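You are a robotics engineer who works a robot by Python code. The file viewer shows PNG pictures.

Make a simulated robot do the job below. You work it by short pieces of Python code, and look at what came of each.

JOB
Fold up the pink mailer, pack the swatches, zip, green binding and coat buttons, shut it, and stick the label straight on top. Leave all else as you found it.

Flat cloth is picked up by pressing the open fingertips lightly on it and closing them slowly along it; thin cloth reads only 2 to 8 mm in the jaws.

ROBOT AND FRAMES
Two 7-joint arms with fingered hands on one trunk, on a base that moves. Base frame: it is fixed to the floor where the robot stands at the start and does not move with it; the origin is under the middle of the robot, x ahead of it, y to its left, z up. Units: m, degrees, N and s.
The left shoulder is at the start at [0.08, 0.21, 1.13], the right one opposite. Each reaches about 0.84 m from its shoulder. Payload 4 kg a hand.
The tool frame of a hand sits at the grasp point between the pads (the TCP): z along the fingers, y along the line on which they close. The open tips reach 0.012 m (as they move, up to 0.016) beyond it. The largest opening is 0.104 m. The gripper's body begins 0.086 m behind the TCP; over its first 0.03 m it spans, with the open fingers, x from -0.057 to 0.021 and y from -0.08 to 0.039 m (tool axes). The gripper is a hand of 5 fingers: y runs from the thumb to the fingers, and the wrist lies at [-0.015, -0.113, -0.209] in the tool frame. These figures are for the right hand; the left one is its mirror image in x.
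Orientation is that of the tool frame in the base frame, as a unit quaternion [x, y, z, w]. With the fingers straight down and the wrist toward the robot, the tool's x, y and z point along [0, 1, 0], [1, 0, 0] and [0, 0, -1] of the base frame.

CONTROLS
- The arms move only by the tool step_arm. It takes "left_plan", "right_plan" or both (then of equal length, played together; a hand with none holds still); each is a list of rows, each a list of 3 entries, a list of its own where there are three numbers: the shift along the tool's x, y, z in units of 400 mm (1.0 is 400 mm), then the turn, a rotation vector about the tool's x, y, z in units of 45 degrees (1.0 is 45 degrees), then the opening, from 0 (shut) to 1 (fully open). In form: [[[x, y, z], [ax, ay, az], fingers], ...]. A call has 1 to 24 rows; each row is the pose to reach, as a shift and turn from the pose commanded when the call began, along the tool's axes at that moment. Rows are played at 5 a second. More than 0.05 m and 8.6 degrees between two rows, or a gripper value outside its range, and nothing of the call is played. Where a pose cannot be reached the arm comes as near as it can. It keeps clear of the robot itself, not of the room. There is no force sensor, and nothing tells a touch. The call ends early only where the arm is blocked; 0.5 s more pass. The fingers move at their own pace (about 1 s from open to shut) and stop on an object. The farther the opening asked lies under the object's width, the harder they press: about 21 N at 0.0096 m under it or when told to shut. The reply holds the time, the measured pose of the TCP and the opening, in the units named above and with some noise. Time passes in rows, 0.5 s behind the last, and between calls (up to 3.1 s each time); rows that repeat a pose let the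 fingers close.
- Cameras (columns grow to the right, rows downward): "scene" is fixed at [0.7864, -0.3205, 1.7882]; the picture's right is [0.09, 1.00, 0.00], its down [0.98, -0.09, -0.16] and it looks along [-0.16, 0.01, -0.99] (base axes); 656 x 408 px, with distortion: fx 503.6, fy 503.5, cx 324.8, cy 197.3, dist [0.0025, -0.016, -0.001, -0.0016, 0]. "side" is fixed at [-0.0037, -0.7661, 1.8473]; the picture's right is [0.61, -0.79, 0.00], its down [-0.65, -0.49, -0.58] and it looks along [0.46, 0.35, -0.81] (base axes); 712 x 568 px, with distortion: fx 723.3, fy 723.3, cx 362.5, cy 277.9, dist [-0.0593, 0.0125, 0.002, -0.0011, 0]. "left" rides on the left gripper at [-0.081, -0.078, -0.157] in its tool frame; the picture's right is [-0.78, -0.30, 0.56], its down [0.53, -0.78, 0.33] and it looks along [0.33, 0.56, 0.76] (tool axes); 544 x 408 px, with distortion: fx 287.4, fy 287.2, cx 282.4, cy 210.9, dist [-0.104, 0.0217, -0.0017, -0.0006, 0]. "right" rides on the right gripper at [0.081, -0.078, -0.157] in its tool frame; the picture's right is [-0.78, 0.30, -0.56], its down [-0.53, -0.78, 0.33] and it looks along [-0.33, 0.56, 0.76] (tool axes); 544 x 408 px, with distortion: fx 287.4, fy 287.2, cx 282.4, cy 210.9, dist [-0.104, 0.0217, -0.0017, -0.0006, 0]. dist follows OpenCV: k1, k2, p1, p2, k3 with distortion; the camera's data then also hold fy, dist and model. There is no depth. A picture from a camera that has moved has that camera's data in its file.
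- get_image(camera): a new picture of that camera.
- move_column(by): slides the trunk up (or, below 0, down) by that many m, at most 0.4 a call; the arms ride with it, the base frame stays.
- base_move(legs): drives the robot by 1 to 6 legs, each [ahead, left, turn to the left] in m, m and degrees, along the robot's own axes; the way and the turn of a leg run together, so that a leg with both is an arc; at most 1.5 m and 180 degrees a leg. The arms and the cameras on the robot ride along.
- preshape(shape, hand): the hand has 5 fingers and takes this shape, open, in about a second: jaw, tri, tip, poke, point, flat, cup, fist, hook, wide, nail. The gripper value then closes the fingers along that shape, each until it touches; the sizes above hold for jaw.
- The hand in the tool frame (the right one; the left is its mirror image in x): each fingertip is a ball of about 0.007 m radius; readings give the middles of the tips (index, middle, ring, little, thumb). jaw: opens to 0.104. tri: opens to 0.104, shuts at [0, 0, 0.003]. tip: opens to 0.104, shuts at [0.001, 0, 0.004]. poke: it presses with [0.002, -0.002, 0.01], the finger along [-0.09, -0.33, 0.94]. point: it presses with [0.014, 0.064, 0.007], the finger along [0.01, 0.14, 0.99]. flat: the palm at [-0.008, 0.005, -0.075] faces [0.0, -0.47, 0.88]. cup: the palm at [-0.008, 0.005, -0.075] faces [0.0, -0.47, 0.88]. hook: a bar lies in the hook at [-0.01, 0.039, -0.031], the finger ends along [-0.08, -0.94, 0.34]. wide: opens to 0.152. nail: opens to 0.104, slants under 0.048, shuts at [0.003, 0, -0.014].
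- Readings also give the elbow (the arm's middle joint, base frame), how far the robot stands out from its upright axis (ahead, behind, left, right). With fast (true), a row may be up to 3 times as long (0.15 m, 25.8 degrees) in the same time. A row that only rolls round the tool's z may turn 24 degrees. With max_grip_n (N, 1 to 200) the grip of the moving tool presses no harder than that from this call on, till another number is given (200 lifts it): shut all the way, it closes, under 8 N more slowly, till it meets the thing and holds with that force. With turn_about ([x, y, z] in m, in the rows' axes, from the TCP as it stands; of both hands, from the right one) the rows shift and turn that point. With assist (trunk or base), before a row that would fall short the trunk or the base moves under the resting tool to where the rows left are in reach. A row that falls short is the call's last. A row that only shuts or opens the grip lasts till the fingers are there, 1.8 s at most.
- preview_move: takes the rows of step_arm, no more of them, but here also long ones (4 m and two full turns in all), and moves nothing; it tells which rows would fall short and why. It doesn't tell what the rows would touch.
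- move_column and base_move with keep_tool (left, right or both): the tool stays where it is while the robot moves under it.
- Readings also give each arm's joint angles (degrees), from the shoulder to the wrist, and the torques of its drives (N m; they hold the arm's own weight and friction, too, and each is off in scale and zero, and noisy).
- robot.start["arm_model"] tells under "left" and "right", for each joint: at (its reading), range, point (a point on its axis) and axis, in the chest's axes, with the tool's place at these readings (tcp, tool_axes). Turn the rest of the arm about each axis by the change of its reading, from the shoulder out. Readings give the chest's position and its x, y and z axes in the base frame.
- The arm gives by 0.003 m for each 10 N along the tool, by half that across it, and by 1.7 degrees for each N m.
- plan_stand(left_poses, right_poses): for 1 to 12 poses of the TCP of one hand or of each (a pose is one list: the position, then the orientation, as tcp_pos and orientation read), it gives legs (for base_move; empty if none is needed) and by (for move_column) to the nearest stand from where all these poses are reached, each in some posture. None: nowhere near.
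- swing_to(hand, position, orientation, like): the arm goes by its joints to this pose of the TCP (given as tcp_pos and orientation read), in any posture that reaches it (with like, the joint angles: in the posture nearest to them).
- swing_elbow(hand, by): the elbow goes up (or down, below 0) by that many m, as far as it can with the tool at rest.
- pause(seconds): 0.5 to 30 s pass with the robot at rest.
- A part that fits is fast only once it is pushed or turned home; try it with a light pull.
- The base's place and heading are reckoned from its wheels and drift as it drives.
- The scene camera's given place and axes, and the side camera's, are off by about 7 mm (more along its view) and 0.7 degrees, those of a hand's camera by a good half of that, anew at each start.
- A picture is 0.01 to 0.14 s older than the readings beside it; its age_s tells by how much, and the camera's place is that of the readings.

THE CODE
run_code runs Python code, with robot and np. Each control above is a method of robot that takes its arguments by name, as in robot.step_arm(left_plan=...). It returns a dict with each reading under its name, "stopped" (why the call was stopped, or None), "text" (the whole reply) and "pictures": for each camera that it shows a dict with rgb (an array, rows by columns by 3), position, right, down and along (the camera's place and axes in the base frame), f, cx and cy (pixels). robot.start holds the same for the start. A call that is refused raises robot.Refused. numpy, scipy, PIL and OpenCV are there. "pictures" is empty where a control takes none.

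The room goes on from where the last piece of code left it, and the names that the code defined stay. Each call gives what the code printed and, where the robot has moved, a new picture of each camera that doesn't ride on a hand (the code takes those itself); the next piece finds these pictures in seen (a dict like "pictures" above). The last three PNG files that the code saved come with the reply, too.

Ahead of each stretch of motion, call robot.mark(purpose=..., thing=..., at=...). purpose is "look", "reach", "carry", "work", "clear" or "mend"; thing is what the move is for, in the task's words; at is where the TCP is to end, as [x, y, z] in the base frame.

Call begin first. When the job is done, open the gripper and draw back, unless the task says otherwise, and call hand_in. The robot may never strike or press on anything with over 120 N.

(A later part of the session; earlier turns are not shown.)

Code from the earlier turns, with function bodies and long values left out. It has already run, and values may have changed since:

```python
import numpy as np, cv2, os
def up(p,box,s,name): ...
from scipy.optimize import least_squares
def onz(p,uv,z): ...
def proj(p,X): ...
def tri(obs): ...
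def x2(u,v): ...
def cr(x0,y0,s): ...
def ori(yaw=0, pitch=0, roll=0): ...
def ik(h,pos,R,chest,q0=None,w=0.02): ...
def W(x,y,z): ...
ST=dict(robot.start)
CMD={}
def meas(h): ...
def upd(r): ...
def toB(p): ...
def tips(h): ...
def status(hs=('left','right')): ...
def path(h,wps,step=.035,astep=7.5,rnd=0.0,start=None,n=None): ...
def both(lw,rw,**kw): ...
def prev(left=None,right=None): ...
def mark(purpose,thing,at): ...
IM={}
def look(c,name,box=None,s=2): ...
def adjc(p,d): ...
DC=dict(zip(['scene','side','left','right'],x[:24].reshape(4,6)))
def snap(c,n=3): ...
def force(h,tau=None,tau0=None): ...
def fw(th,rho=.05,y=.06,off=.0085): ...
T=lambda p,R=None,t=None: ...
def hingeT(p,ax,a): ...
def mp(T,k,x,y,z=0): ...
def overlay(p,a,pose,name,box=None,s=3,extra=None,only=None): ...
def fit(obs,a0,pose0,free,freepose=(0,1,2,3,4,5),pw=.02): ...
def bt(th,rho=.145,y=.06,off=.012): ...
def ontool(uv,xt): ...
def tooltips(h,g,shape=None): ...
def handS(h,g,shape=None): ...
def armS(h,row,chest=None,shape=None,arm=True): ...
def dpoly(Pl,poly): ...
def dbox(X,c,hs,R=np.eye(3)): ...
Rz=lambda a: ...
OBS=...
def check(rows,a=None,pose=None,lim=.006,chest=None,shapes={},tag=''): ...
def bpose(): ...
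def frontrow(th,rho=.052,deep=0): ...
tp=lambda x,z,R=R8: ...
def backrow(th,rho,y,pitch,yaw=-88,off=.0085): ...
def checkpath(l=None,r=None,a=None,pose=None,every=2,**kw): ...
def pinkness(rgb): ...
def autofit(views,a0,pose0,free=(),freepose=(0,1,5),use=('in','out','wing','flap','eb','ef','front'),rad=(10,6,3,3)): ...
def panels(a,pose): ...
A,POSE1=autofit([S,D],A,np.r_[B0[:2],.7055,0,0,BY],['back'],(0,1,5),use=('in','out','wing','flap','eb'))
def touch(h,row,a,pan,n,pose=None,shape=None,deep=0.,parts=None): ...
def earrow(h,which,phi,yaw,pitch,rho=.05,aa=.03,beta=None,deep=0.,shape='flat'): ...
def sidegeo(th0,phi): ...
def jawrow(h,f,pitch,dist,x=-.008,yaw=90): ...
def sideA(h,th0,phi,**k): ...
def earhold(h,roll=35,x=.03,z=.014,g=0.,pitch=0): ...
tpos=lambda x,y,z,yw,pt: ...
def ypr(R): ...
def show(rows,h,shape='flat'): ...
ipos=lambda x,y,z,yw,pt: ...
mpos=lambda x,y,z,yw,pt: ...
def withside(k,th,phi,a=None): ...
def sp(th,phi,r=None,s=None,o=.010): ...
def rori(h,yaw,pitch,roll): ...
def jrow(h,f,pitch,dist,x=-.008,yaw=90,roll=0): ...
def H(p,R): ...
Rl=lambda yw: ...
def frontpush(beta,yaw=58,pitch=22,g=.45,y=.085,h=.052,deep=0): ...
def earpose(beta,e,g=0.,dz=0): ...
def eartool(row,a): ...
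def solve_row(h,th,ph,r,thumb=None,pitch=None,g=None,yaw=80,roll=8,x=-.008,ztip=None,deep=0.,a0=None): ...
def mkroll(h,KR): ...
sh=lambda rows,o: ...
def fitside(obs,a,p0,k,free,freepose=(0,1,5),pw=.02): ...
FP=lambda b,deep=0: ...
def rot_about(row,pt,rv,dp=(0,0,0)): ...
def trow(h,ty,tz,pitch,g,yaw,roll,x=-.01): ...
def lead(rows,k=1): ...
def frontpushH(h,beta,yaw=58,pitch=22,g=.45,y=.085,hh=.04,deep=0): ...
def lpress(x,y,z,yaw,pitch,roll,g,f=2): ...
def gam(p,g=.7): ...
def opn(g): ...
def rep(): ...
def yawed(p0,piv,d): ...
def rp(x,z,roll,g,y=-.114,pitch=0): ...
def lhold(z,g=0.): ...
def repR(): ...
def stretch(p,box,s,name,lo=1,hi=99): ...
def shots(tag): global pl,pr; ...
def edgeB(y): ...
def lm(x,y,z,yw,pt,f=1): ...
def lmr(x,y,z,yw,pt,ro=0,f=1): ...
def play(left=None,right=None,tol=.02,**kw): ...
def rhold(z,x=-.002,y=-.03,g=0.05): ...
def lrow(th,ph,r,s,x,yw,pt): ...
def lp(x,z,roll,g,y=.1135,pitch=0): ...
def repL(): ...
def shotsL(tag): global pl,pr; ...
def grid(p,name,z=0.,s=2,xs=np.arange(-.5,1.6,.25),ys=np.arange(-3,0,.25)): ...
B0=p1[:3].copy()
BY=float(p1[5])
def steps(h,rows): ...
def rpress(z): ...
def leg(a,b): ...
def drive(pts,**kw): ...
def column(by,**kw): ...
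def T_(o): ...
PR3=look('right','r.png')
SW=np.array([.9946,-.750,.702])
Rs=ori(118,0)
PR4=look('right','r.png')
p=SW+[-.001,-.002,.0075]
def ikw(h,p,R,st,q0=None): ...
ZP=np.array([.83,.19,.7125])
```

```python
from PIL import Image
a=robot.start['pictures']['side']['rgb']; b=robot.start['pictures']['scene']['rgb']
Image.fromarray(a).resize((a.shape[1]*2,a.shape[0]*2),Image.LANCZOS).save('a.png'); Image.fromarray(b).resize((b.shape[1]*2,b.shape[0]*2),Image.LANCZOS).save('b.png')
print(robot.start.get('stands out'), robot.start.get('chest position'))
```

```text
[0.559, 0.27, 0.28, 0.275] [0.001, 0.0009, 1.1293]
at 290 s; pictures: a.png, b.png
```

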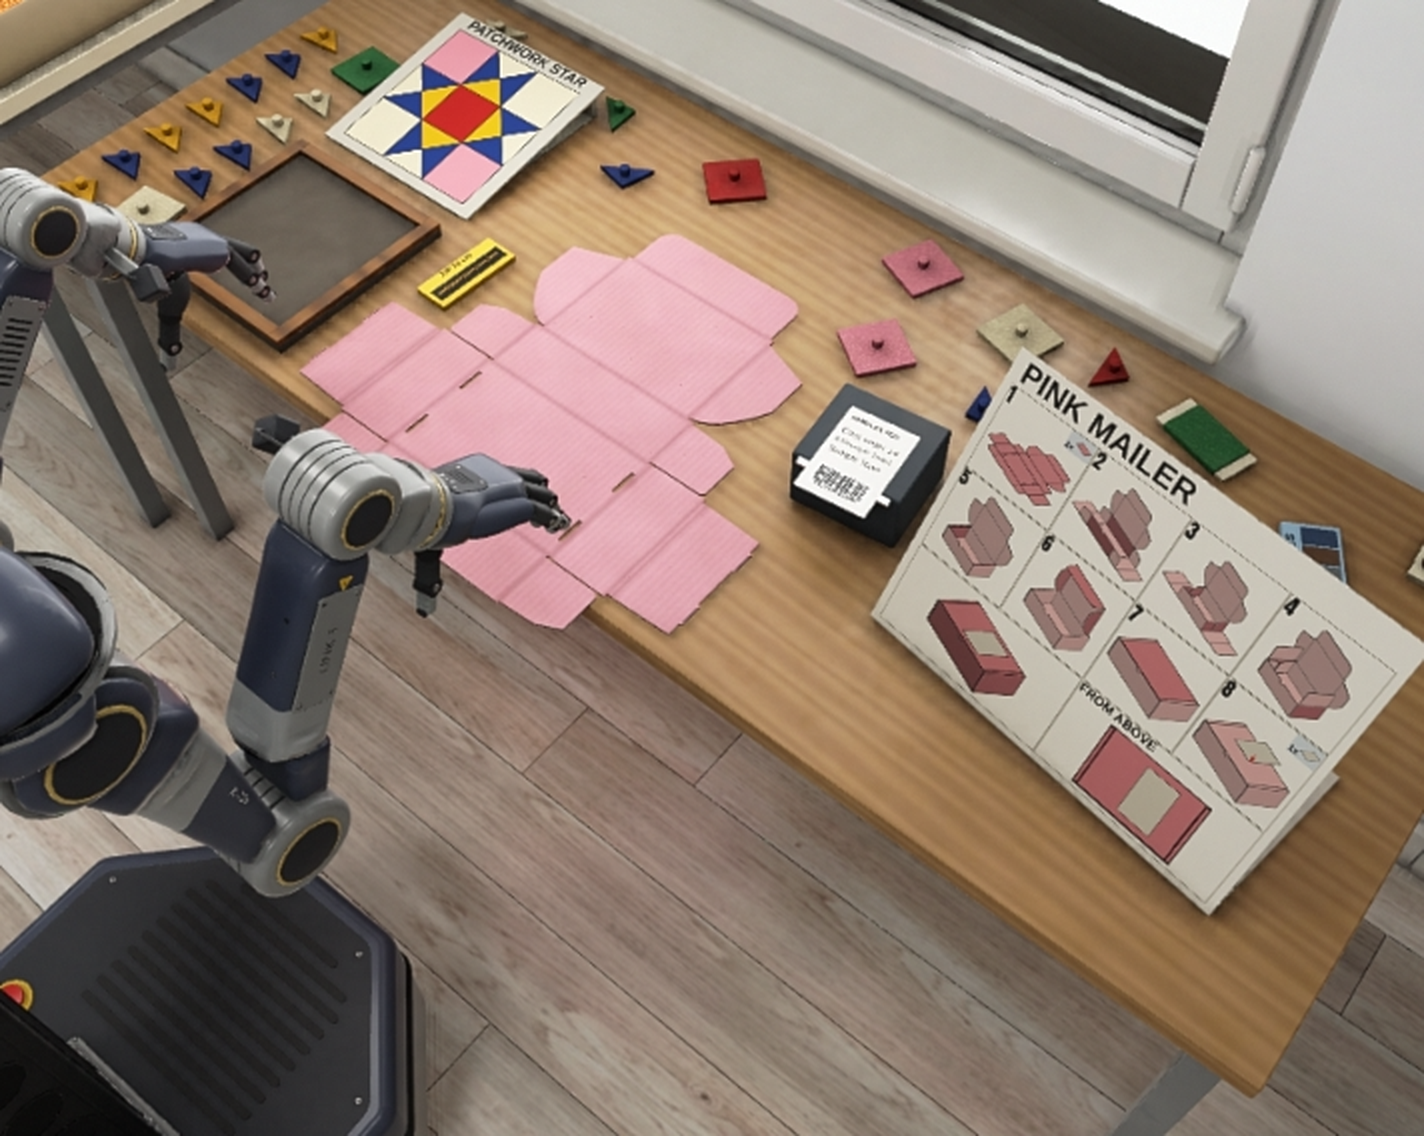

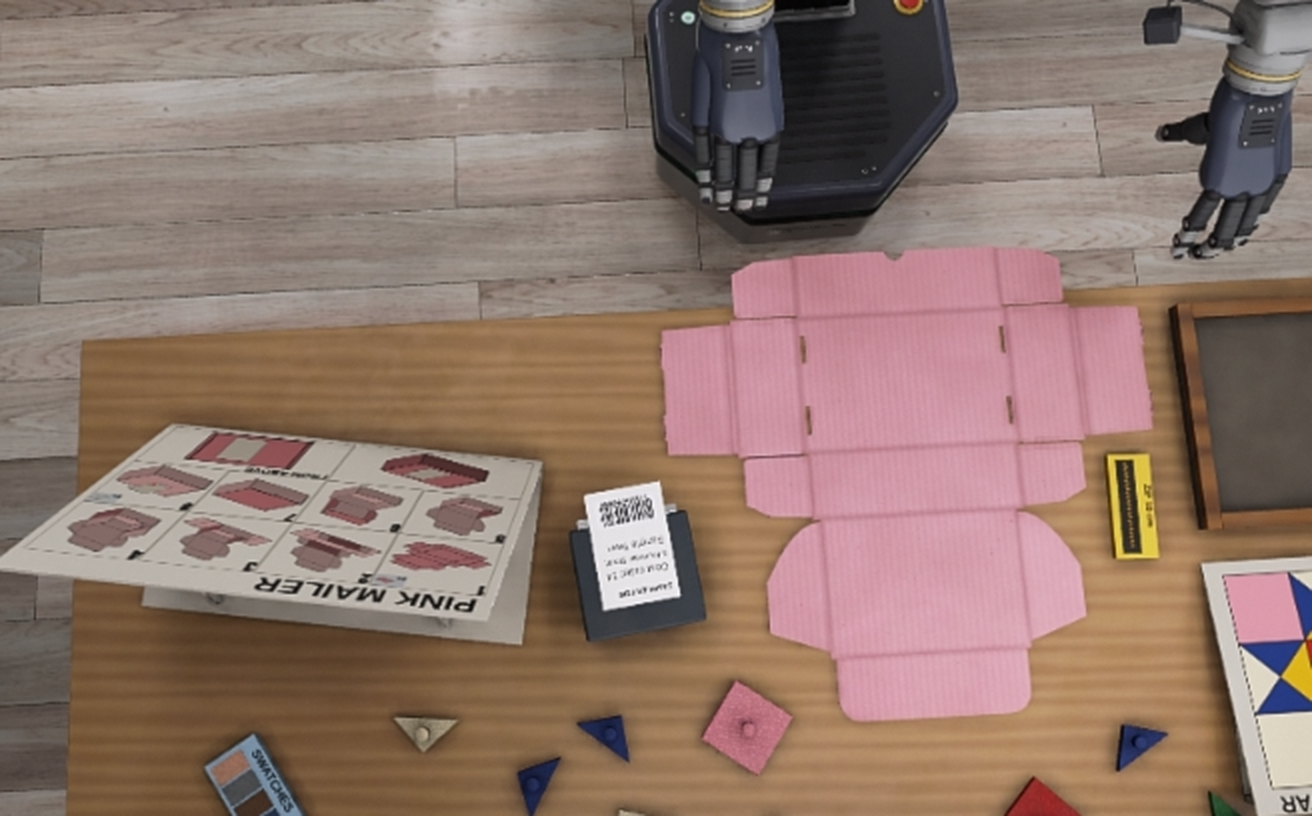

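```python
bx,by,bh=ST['robot x, y, heading']
TR=np.array([bx,by,0])+Rz(bh)@np.array([.36,-.12,1.05]); print(TR)
mark('carry','swatches',TR)
p=CMD['right'][0]
play(right=[[p+[0,0,dz],Rs,.4] for dz in (.008,.02,.04)])
status(('right',)); print(ST['right_fingertips'])
PR6=look('right','r.png')
rows=path('right',[(p+[0,-.01,.12],Rs,None),(TR,ori(118,0),None)],rnd=1.5)
print(steps('right',rows)); checkpath(r=rows,lim=.04,every=3); prev(right=rows)
```

```text
[ 1.0096 -0.8974  1.05  ]
t 291.6 stopped None chest [0.7642, -1.1838, 1.3494]
right tcp [ 0.993  -0.7508  0.7519] B [ 0.4822 -0.6603  0.0471] err mm [-0.6  1.2  2.4] ang [-0.2  0.3  0.1] w 0.051
   q [-31.0, 19.0, 32.4, 50.6, 26.5, -46.4, -67.9] tau [0.66, 7.06, -0.49, 5.59, 0.58, 0.19, 0.03] elbow [0.9664, -1.1116, 1.0616]
[[0.0061, 0.0315, 0.0038], [-0.0113, 0.0333, 0.0041], [-0.0284, 0.0327, 0.0001], [-0.042, 0.0286, -0.0126], [0.0002, -0.0348, 0.0027]]
(np.float64(0.034), np.float64(0.0))
0 hands indexTip-cam 235
3 hands index-cam 232
6 hands index-index 232
9 hands index-index 248
right every row is in reach
right fingertips at the last pose, as now bent (base frame): [[0.989, -0.873, 1.048], [1.004, -0.864, 1.048], [1.019, -0.857, 1.053], [1.034, -0.854, 1.065], [1.026, -0.929, 1.049]]
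at 292 s; pictures: scene, side, r.png
```

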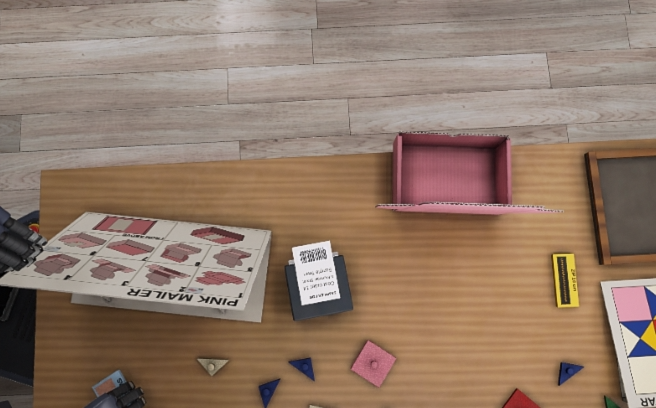

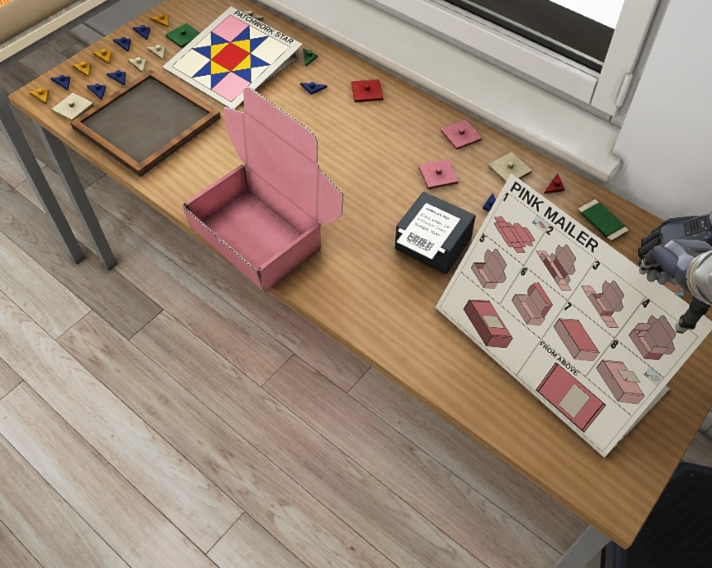

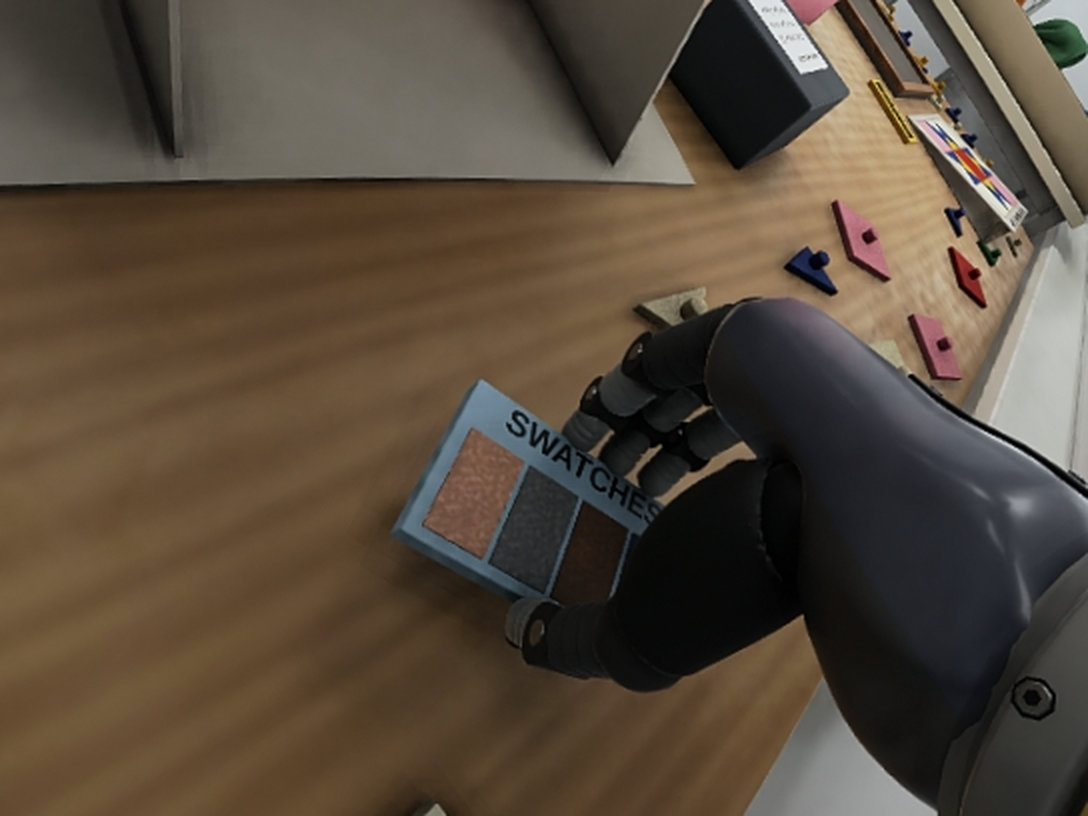

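```python
TR=np.array([bx,by,0])+Rz(bh)@np.array([.31,-.09,1.05]); print(TR)
rows=path('right',[(p+[-.003,-.015,.13],Rs,None),(TR,ori(125,0),None)],rnd=1.5)
print(steps('right',rows)); checkpath(r=rows,lim=.04,every=3)
print(ikw('right',TR,ori(125,0),np.array([.7642,-1.1838,1.3494,67.4])))
mark('carry','swatches',[.59,-.09,1.05])
play(right=rows)
status(('right',))
PR7=look('right','r.png')
```

```text
[ 0.9627 -0.932   1.05  ]
(np.float64(0.033), np.float64(0.9))
0 hands indexTip-cam 235
3 hands index-cam 226
6 hands index-index 210
9 hands index-index 214
10 hands index-middle 221
(array([ -35.,   -3.,   28.,  132.,   30., -102.,  -37.]), np.float64(0.0), np.float64(0.0), array([ 0.99, -1.22,  1.05]))
t 294.2 stopped None chest [0.7656, -1.184, 1.3495]
right tcp [ 0.9625 -0.9323  1.0507] B [ 0.4742 -0.8442  0.3459] err mm [-0.2 -0.3  0.7] ang [ 0.4 -0.1 -0.1] w 0.0508
   q [-35.4, -3.3, 27.8, 133.2, 29.5, -101.9, -36.2] tau [0.31, 2.45, 0.8, 4.51, 0.43, 0.49, -0.02] elbow [0.9887, -1.2294, 1.0503]
at 294 s; pictures: scene, side, r.png
```

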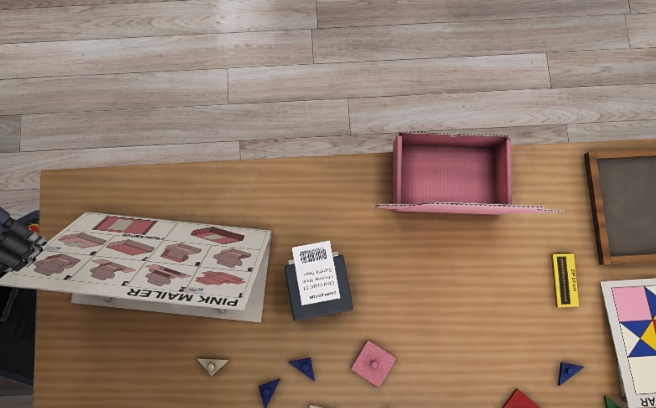

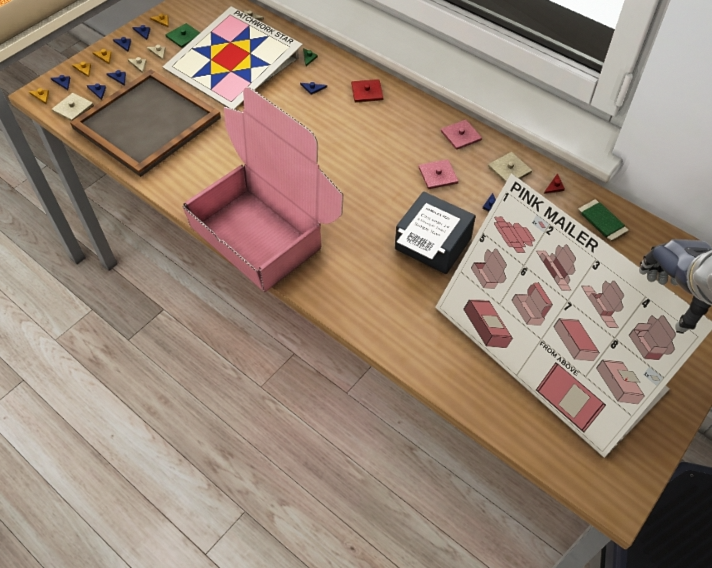

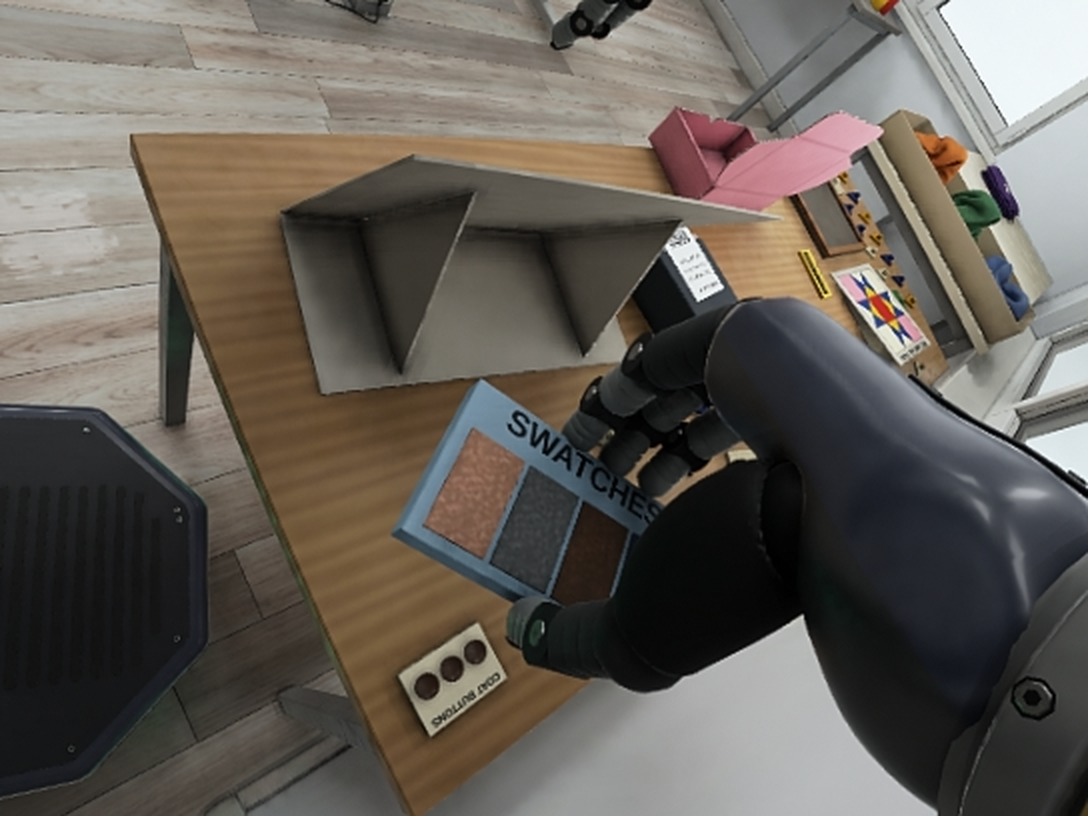

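```python
drive([(0.40,-1.30,50),(0.12,-0.85,10),(0.27,0.0,0)])
status()
PR8=look('right','r.png')
print(tips('right'),tips('left'))
```

```text
drive None [0.2609, 0.0007, 0.1] t 303.8 []
t 303.8 stopped None chest [0.2613, 0.0013, 1.3503]
left tcp [0.6036 0.2202 1.0401] B [-0.0234  0.2556  0.3353] err mm [0. 0. 0.] ang [0. 0. 0.] w 0.0605
   q [33.8, -0.9, -8.0, 129.0, 32.8, -105.4, -45.4] tau [-0.25, 4.19, -0.12, 4.45, 0.51, 0.6, 0.06] elbow [0.315, 0.2001, 1.0492]
right tcp [ 0.5693 -0.0824  1.0503] B [-0.0203 -0.0489  0.3455] err mm [0. 0. 0.] ang [0. 0. 0.] w 0.0511
   q [-35.4, -3.2, 27.8, 133.1, 29.5, -102.2, -36.1] tau [0.01, 2.79, 0.31, 4.42, 0.51, 0.57, -0.02] elbow [0.3068, -0.2182, 1.0517]
[[ 0.5809 -0.0525  1.0465]
 [ 0.5958 -0.0614  1.0464]
 [ 0.6097 -0.0693  1.0506]
 [ 0.6201 -0.0805  1.063 ]
 [ 0.5501 -0.1115  1.0475]] [[0.6315 0.1939 1.0363]
 [0.6413 0.2072 1.0363]
 [0.6514 0.221  1.0402]
 [0.6618 0.2328 1.0517]
 [0.5712 0.243  1.0382]]
at 304 s; pictures: scene, side, r.png
```

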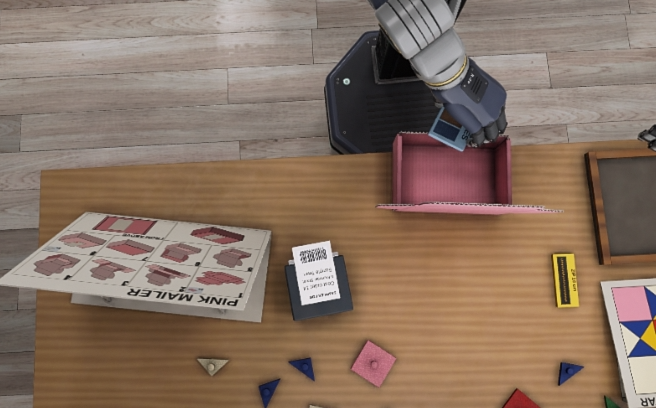

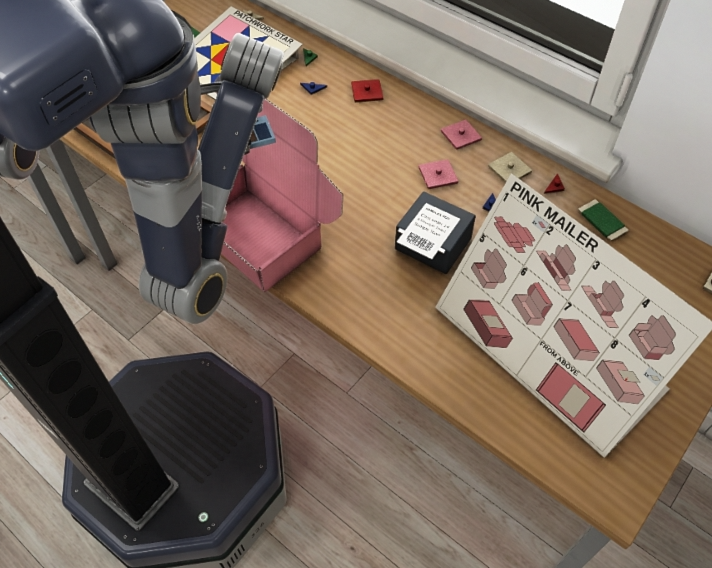

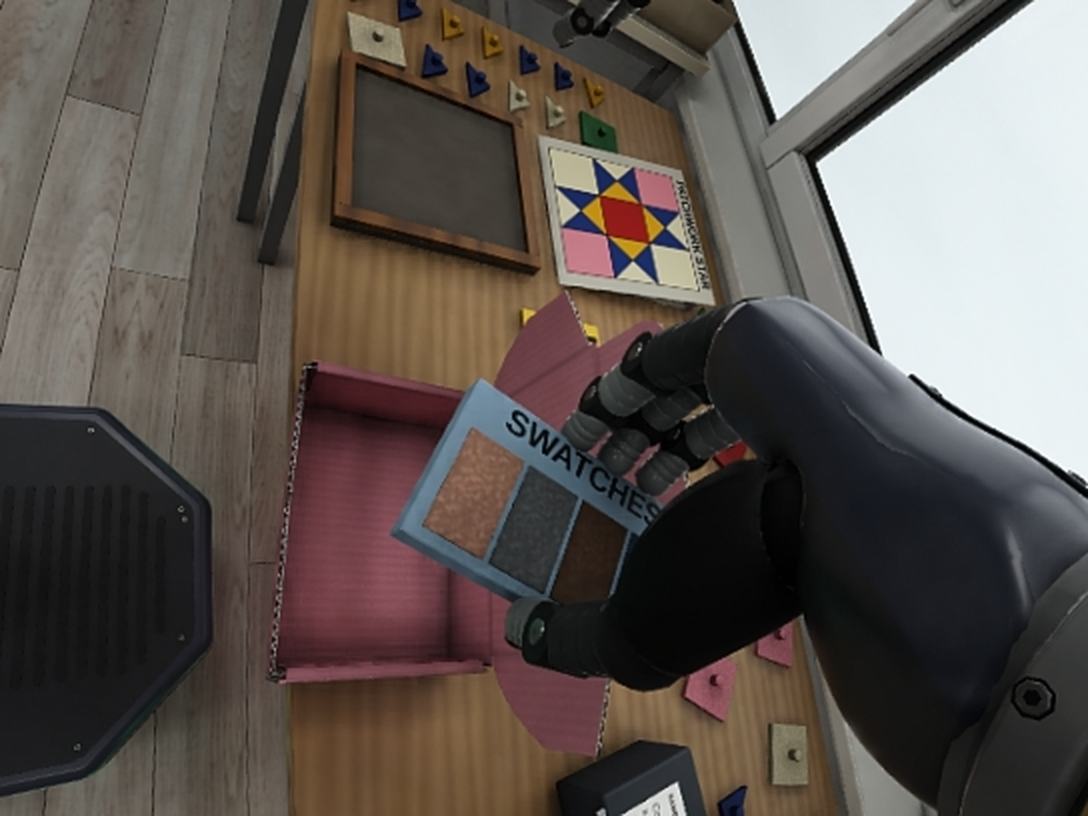

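```python
for uv,b in [((303,363),(-.078,.117,.071)),((269,682),(-.078,-.117,.071)),((492,669),(.078,-.117,.071))]:
    X=onz(PR8,x2(*uv),W(*b)[2]); print(X.round(4),W(*b).round(4),((X-W(*b))*1000).round(1))
print(A)
PSc=snap('scene')
im=cv2.resize(PSc['rgb'],None,fx=4,fy=4,interpolation=cv2.INTER_CUBIC)
for h in('left','right'):
    for uv in proj(PSc,tips(h)): cv2.circle(im,tuple(int(round((v+.5)*4-.5)) for v in uv),3,(0,255,0),-1)
Image.fromarray(im[300:1300,1450:]).save('a.png')
```

```text
[0.5413 0.0942 0.7758] [0.5324 0.0893 0.7758] [8.9 4.9 0. ]
[ 0.5107 -0.1334  0.7758] [ 0.5037 -0.1429  0.7758] [7.  9.5 0. ]
[ 0.6704 -0.154   0.7758] [ 0.6585 -0.162   0.7758] [11.9  8.1  0. ]
{'front': np.float64(88.13442856459311), 'back': np.float64(84.46667359064517), 'lid': 0, 'flap': 0, 'wingL': 0, 'wingR': 0, 'efL': 90, 'efR': 90, 'ebL': 90, 'ebR': 90, 'outL': 90, 'outR': np.float64(92.90503373097353), 'ribL': 85, 'ribR': 78, 'inL': 95, 'inR': 102, 'hz': 0.0}
at 304 s; pictures: a.png
```

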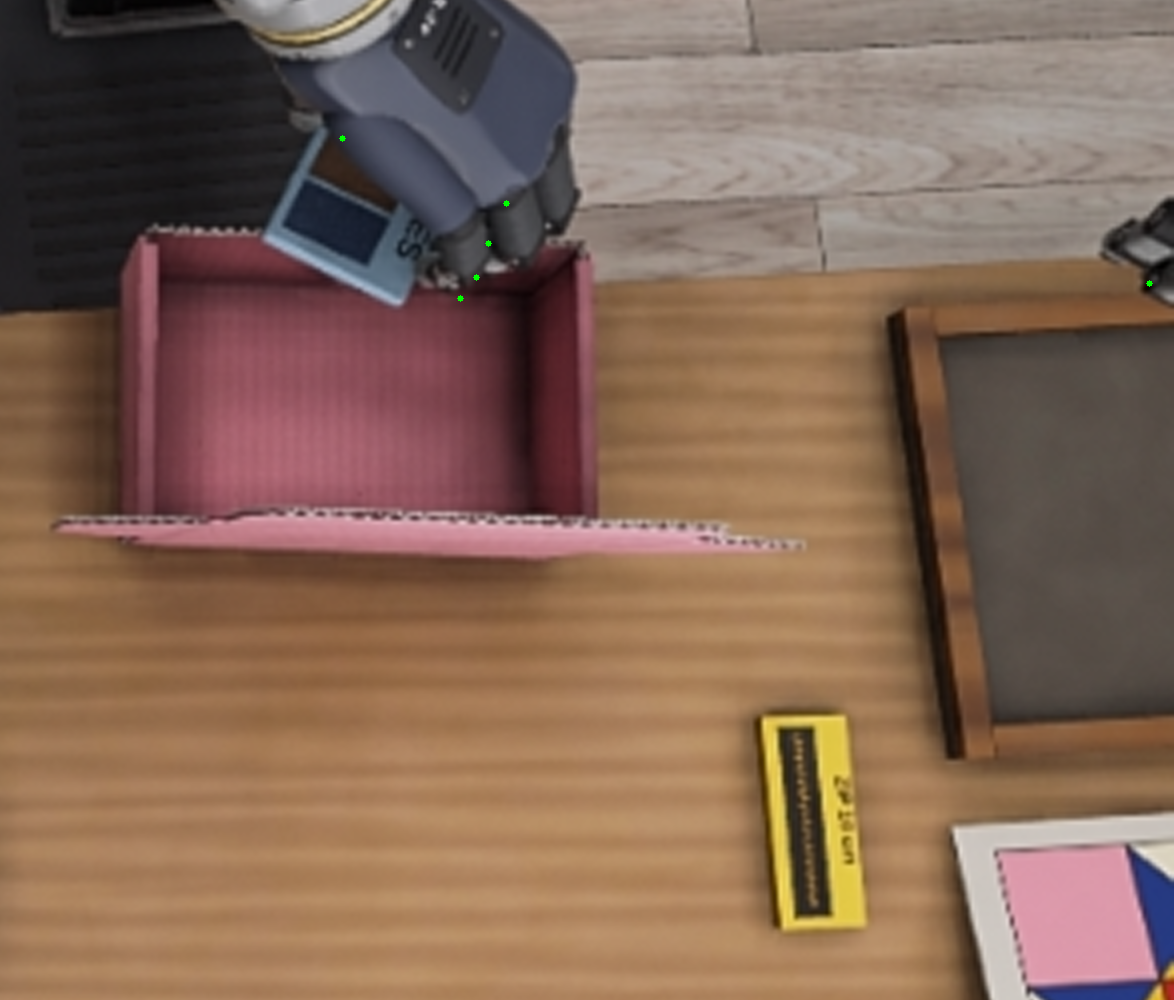

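```python
mark('carry','swatches',[.569,-.082,.88])
column(-.17)
PR9=look('right','r.png'); PSc=snap('scene'); PL9=look('left','l.png')
print(DC)
status()
```

```text
column None [0.261, 0.0018, 1.1786]
{'scene': array([ 0.0008,  0.0017,  0.0028, -0.0034, -0.0017,  0.0004]), 'side': array([ 0.0004,  0.0014, -0.0032,  0.0019,  0.0036, -0.0019]), 'left': array([ 0.0017,  0.0002, -0.0042, -0.0085, -0.002 , -0.0085]), 'right': array([-0.0011,  0.0005, -0.0002, -0.0084, -0.0069,  0.0018])}
t 306.5 stopped None chest [0.261, 0.0018, 1.1786]
left tcp [0.6029 0.2224 0.8719] B [-0.0243  0.2577  0.1671] err mm [0. 0. 0.] ang [0. 0. 0.] w 0.0605
   q [37.4, -0.8, -11.7, 129.1, 32.8, -105.5, -45.3] tau [-0.45, 3.09, 0.09, 4.48, 0.54, 0.64, -0.01] elbow [0.3193, 0.2011, 0.8793]
right tcp [ 0.5699 -0.0805  0.8809] B [-0.0199 -0.047   0.1761] err mm [0. 0. 0.] ang [0. 0. 0.] w 0.0511
   q [-34.0, -3.1, 26.4, 133.2, 29.4, -102.3, -36.1] tau [0.71, 2.78, 0.87, 4.44, 0.51, 0.47, -0.01] elbow [0.3082, -0.2205, 0.8792]
at 306 s; pictures: scene, side, r.png, l.png
```

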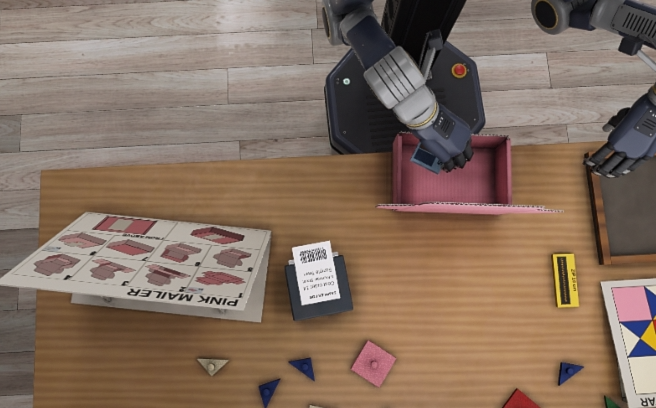

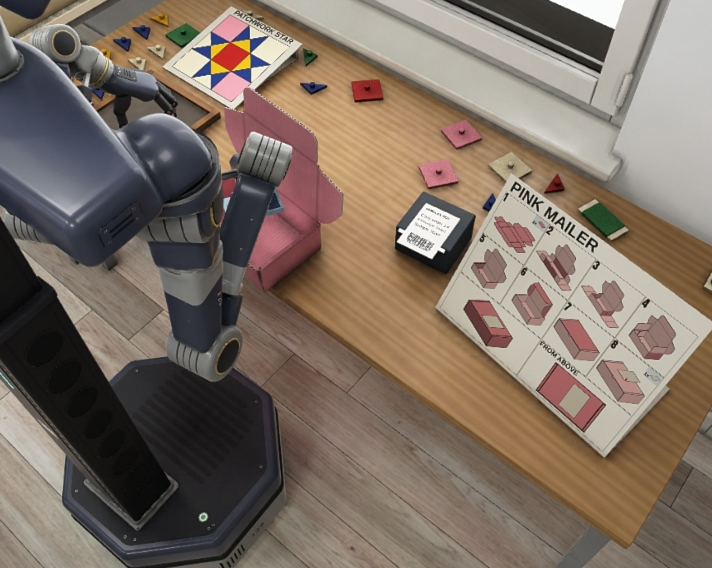

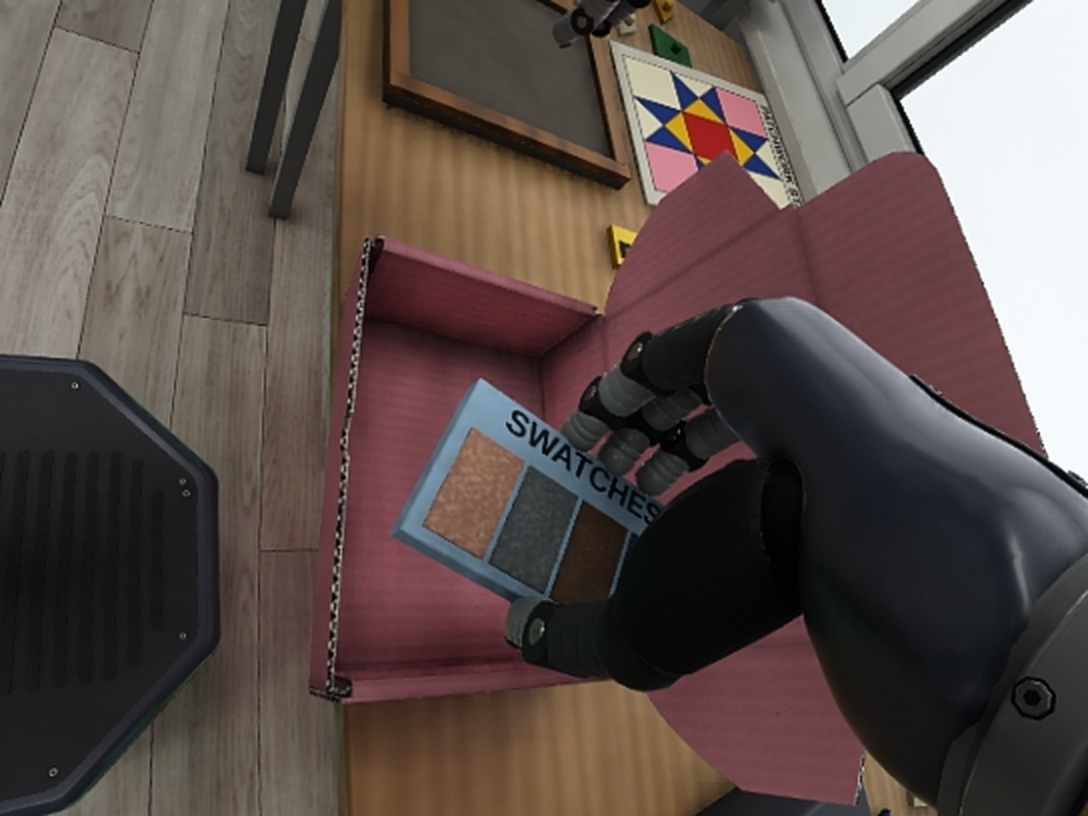

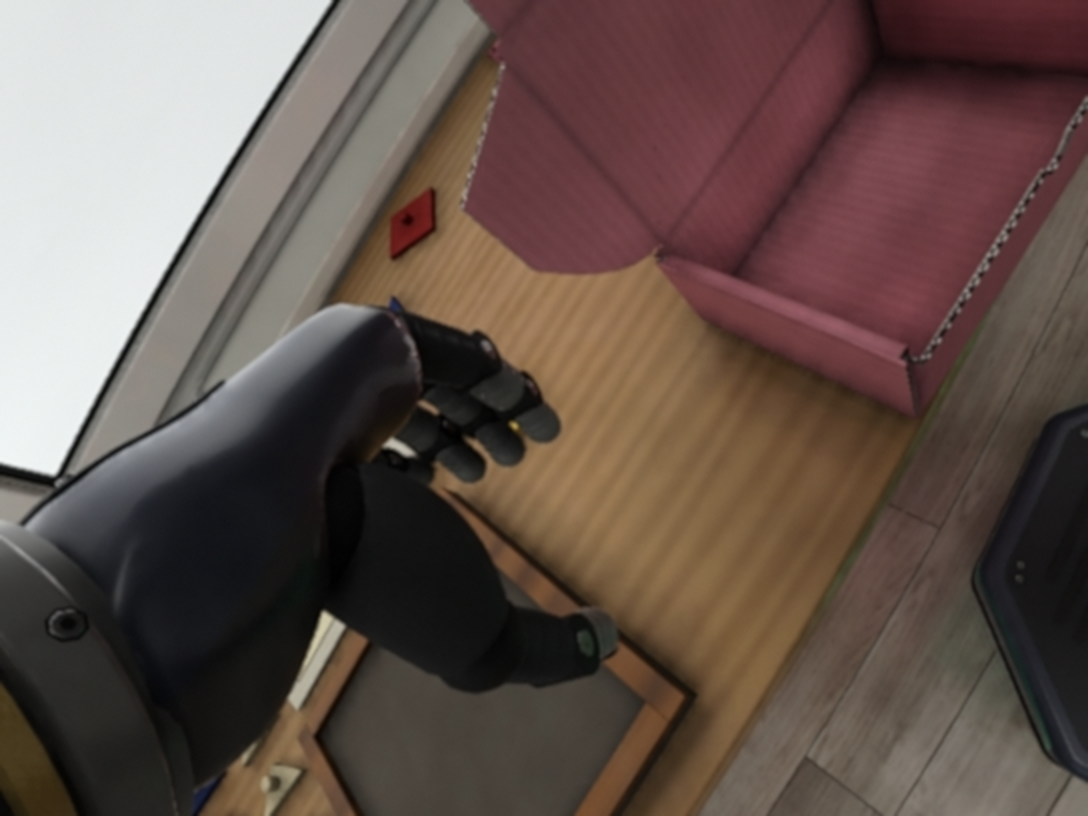

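```python
def shiftcam(p,d):
    R=Rz(d[2]); c=np.array([.6,0,0]); q=dict(p); q['position']=R@(np.array(p['position'])-c)+c+[d[0],d[1],0]
    for k in('right','down','along'): q[k]=R@np.array(p[k])
    return q
def dmap(X,d): c=np.array([.6,0,0]); return (np.array(X)-c)@Rz(d[2]).T+c+[d[0],d[1],0]
sc=lambda u,v:((u+1450+.5)/4-.5,(v+300+.5)/4-.5)
feats=[[(PR8,x2(305,364)),(PR9,x2(366,239)),('S',sc(583,244))],
 [(PR8,x2(271,680)),(PR9,x2(331,699)),('S',sc(150,232))],
 [(PR8,x2(540,267)),(PR9,x2(631,180)),('S',sc(963,756))],
 [(PR8,x2(333,216)),(PR9,x2(386,93)),('S',sc(905,308))],
 [(PR8,x2(521,310)),(PR9,x2(608,225)),('S',sc(846,714))],
 [(PR8,x2(565,291)),(PR9,x2(724,152)),('S',sc(803,544))],
 [(PR8,x2(598,757)),(PR9,x2(856,804)),('S',sc(55,525))]]
def fitdrift(feats,PS0,x0=(0,0,0),pw=(.01,.01,1.5)):
    def f(x,show=False):
        d=[x[0]/1000,x[1]/1000,x[2]]; S=shiftcam(PS0,d); out=[]
        for o in feats:
            o=[(S if isinstance(p,str) else p,np.array(uv)) for p,uv in o]; X,_=tri(o); r=np.concatenate([proj(p,X)[0]-uv for p,uv in o]); out+=list(r)
            if show: print(X.round(4),r.round(1))
        return np.r_[out,np.array(pw)*(x-x0)]
    s=least_squares(f,np.array(x0,float),loss='soft_l1',diff_step=None); f(s.x,True); print('drift',s.x.round(2)); return np.array([s.x[0]/1000,s.x[1]/1000,s.x[2]])
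PS0=PSc
DR=fitdrift(feats,PS0)
```

```text
[0.5431 0.0948 0.7721] [-0.3  0.2  0.5  0.4  0.4 -0.1]
[ 0.5137 -0.1317  0.7721] [ 1.  -0.9  0.1 -1.8 -1.1 -0.6]
[0.8244 0.2717 0.7222] [ 0.1  0.6 -0.1 -0.3  0.5 -0.1]
[0.5829 0.2882 0.7117] [-0.8  0.8  0.1 -1.9 -0.2  0.8]
[0.7972 0.2203 0.7055] [-0.6 -0.5  0.5  0.1 -0.4  0.2]
[0.72   0.1256 0.8872] [-0.3  0.1  0.3 -0.   0.1  0. ]
[ 0.6791 -0.2081  0.8881] [ 0.4  0.1 -0.6  1.3  0.6  0.1]
drift [13.26  9.68 -0.43]
at 306 s; pictures: none, as the robot has not moved
```

```python
OBST=dict(OBS); B0T=B0.copy(); BYT=BY
def setdrift(d):
    global DR,B0,BY
    DR=np.array(d,float)
    for k,(c,hf,R) in OBST.items(): OBS[k]=(dmap(c,DR),hf,Rz(DR[2])@R)
    B0=dmap(B0T,DR); BY=BYT+DR[2]
def snap(c,n=3):
    ps=[robot.get_image(camera=c)['pictures'][c] for i in range(n)]
    p=dict(ps[-1]); p['rgb']=np.mean([q['rgb'].astype(float) for q in ps],0).round().astype(np.uint8)
    raw=dict(p); p=adjc(p,DC[c]); p['raw']=raw
    if c in('left','right'): p['tool']=meas(c); p['tips']=tips(c)
    else: t=dict(p); p=shiftcam(p,DR); p['true']=t
    IM[c]=p; return p
setdrift([.0115,.009,-.3]); print(B0,BY)
PSc=snap('scene')
overlay(PSc,A,bpose(),'a.png',box=(360,80,656,320),s=4,extra=np.r_[tips('left'),tips('right')])
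overlay(PR9,A,bpose(),'b.png',s=2)
```

```text
[ 0.6068 -0.0273  0.7048] -7.344965098838857
at 306 s; pictures: a.png, b.png
```

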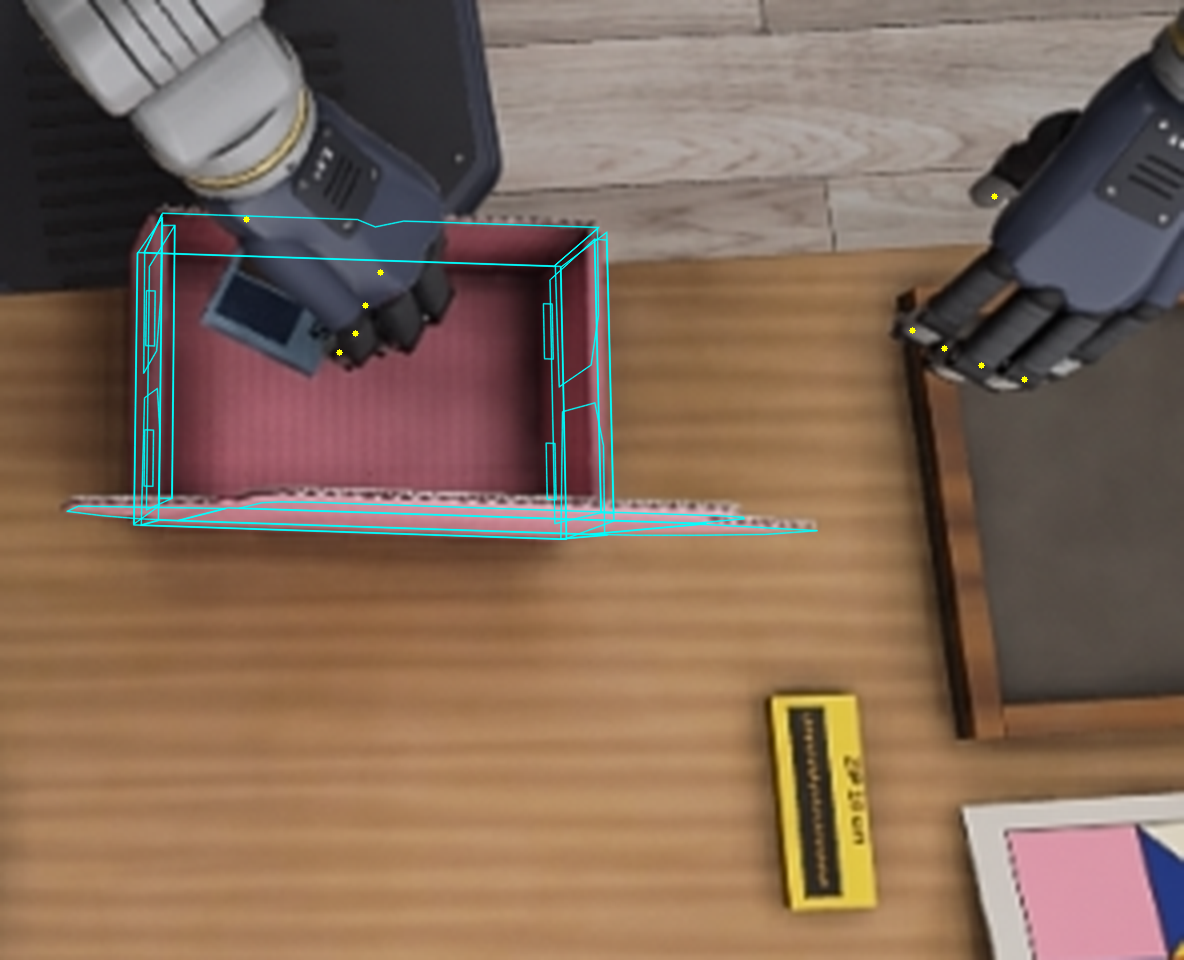

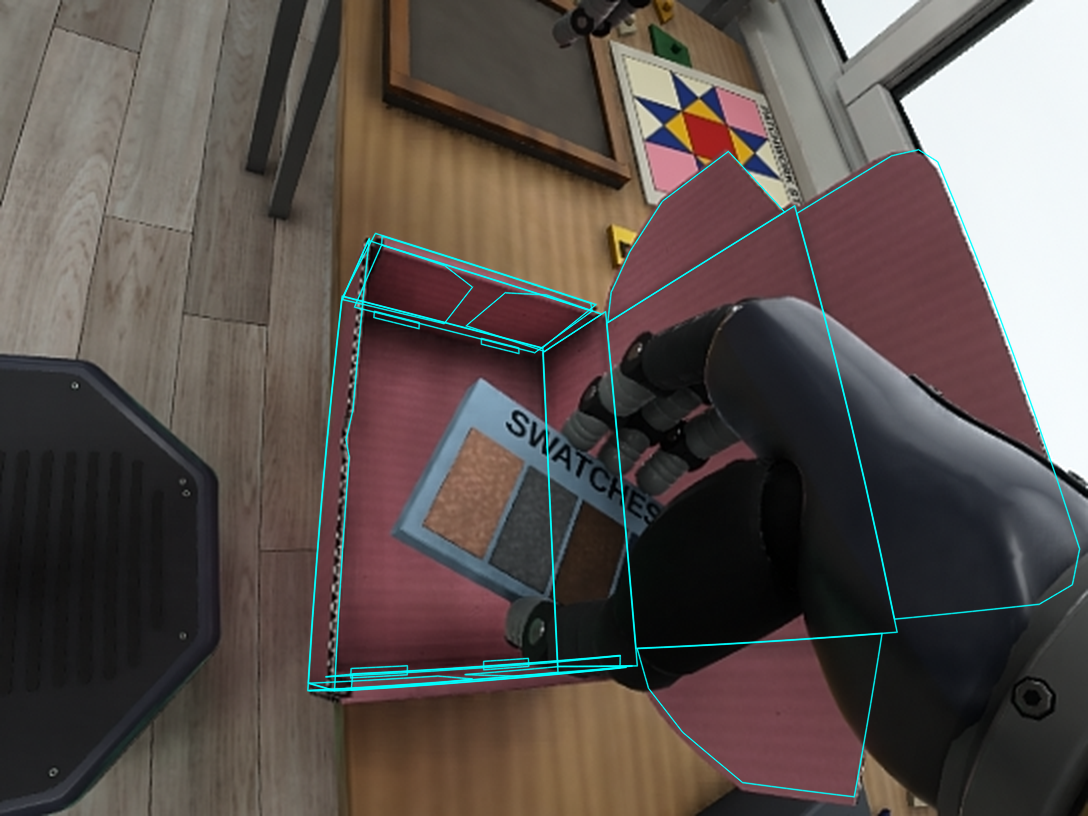

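```python
B0T=B0T+[-.002,-.003,0]; setdrift(DR); A['back']=85
c=cr(360,80,4); Z=np.array([onz(PSc,c(*uv),.713) for uv in [(772,696),(856,694),(877,906),(790,908)]]); print(Z)
ZP=Z.mean(0); d=(Z[2]+Z[3]-Z[0]-Z[1]); zy=np.degrees(np.arctan2(d[1],d[0])); print(ZP,zy,np.linalg.norm(d)/2,np.linalg.norm(Z[1]-Z[0]))
Rp=ori(BY+90,0); Rzp=ori(zy-90,0)
rr=path('right',[(W(.002,-.037,.115),Rp,None),(W(.003,-.037,.03),Rp,None)],rnd=.8,step=.025)
rr+=[[W(.003,-.037,z),Rp,.4] for z in (.018,.012)]
ll=path('left',[(ZP+[-.04,.02,.14],ori(zy-80,0),.68),(ZP+[0,0,.06],Rzp,.68)],rnd=1.2,n=len(rr))
print(len(rr),steps('right',rr),steps('left',ll))
checkpath(ll,rr,A,bpose(),lim=.015)
check({'right':[rr[-1][0],Rp,.68],'left':[ZP+[0,0,0],Rzp,.68]},A,bpose(),lim=.015)
prev(ll,rr)
```

```text
[[0.7913 0.1727 0.713 ]
 [0.7946 0.2174 0.713 ]
 [0.9045 0.2096 0.713 ]
 [0.9011 0.1641 0.713 ]]
[0.8479 0.1909 0.713 ] -4.247745245803018 0.11020168688084903 0.04482548281715374
9 (np.float64(0.024), np.float64(7.2)) (np.float64(0.036), np.float64(7.7))
0 hands index-middle 212
2 hands index-ring 207
4 hands index-ring 225
6 r/inR:thumb+14 | hands index-little 247
8 r/table:middleTip+4,indexTip+4,thumbTip+5,ringTip+8 | r/base:middleTip+1,indexTip+1,thumbTip+2,ringTip+5 | r/inR:thumb+14 | hands index-little 248
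 r/table:middleTip+4,indexTip+4,thumbTip+5,ringTip+8 | r/base:middleTip+1,indexTip+2,thumbTip+3,ringTip+5 | r/ribR:thumb+11 | r/inR:thumb+8 | l/table:middleTip+0,indexTip+1,thumbTip+2,ringTip+4 | hands little-index 241
left every row is in reach
left fingertips at the last pose, as now bent (base frame): [[0.838, 0.153, 0.767], [0.855, 0.152, 0.767], [0.872, 0.15, 0.771], [0.887, 0.146, 0.783], [0.85, 0.229, 0.768]]
right every row is in reach
right fingertips at the last pose, as now bent (base frame): [[0.601, -0.036, 0.713], [0.618, -0.038, 0.713], [0.634, -0.04, 0.717], [0.648, -0.046, 0.729], [0.598, -0.103, 0.714]]
at 306 s; pictures: scene, side
```

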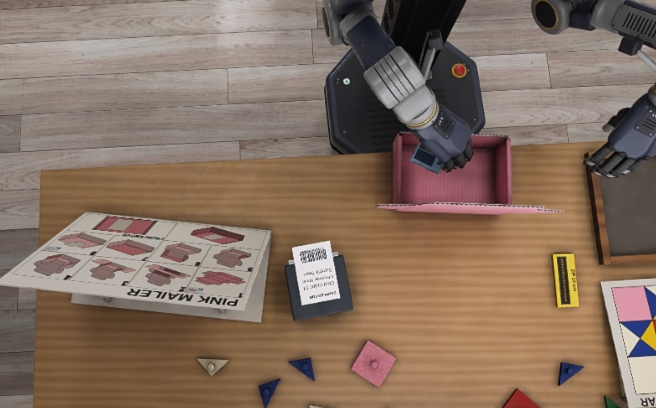

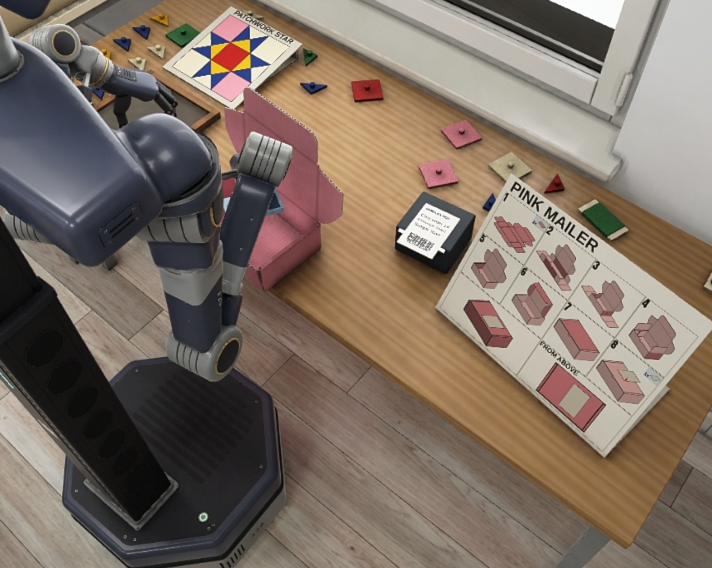

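```python
mark('carry','swatches',rr[-1][0])
play(left=ll,right=rr)
status()
PRa=look('right','r.png'); PLa=look('left','l.png'); print(toB(tips('right')))
```

```text
t 309.6 stopped None chest [0.2631, 0.0008, 1.1801]
left tcp [0.8471 0.1893 0.7705] B [0.2123 0.2488 0.0657] err mm [-0.8 -1.6 -2.5] ang [-0.3  0.1 -0.1] w 0.0681
   q [14.1, 56.3, -17.9, 27.8, 51.5, -90.6, -102.4] tau [0.13, 15.58, 1.02, 5.79, 0.8, -0.29, 0.08] elbow [0.5693, 0.276, 0.9958]
right tcp [ 0.6028 -0.0687  0.7178] B [ 0.003  -0.0383  0.013 ] err mm [-0.2 -1.3  1. ] ang [-0.2  0.  -0.1] w 0.0507
   q [-32.3, -3.4, 25.4, 98.1, 37.0, -85.1, -75.2] tau [0.28, 3.22, 0.47, 5.75, 0.81, 0.09, 0.07] elbow [0.3061, -0.2189, 0.8815]
[[-0.0031 -0.0068  0.0091]
 [ 0.0142 -0.0065  0.009 ]
 [ 0.0302 -0.0058  0.0131]
 [ 0.045  -0.0098  0.0255]
 [ 0.0021 -0.0732  0.0103]]
at 310 s; pictures: scene, side, r.png, l.png
```

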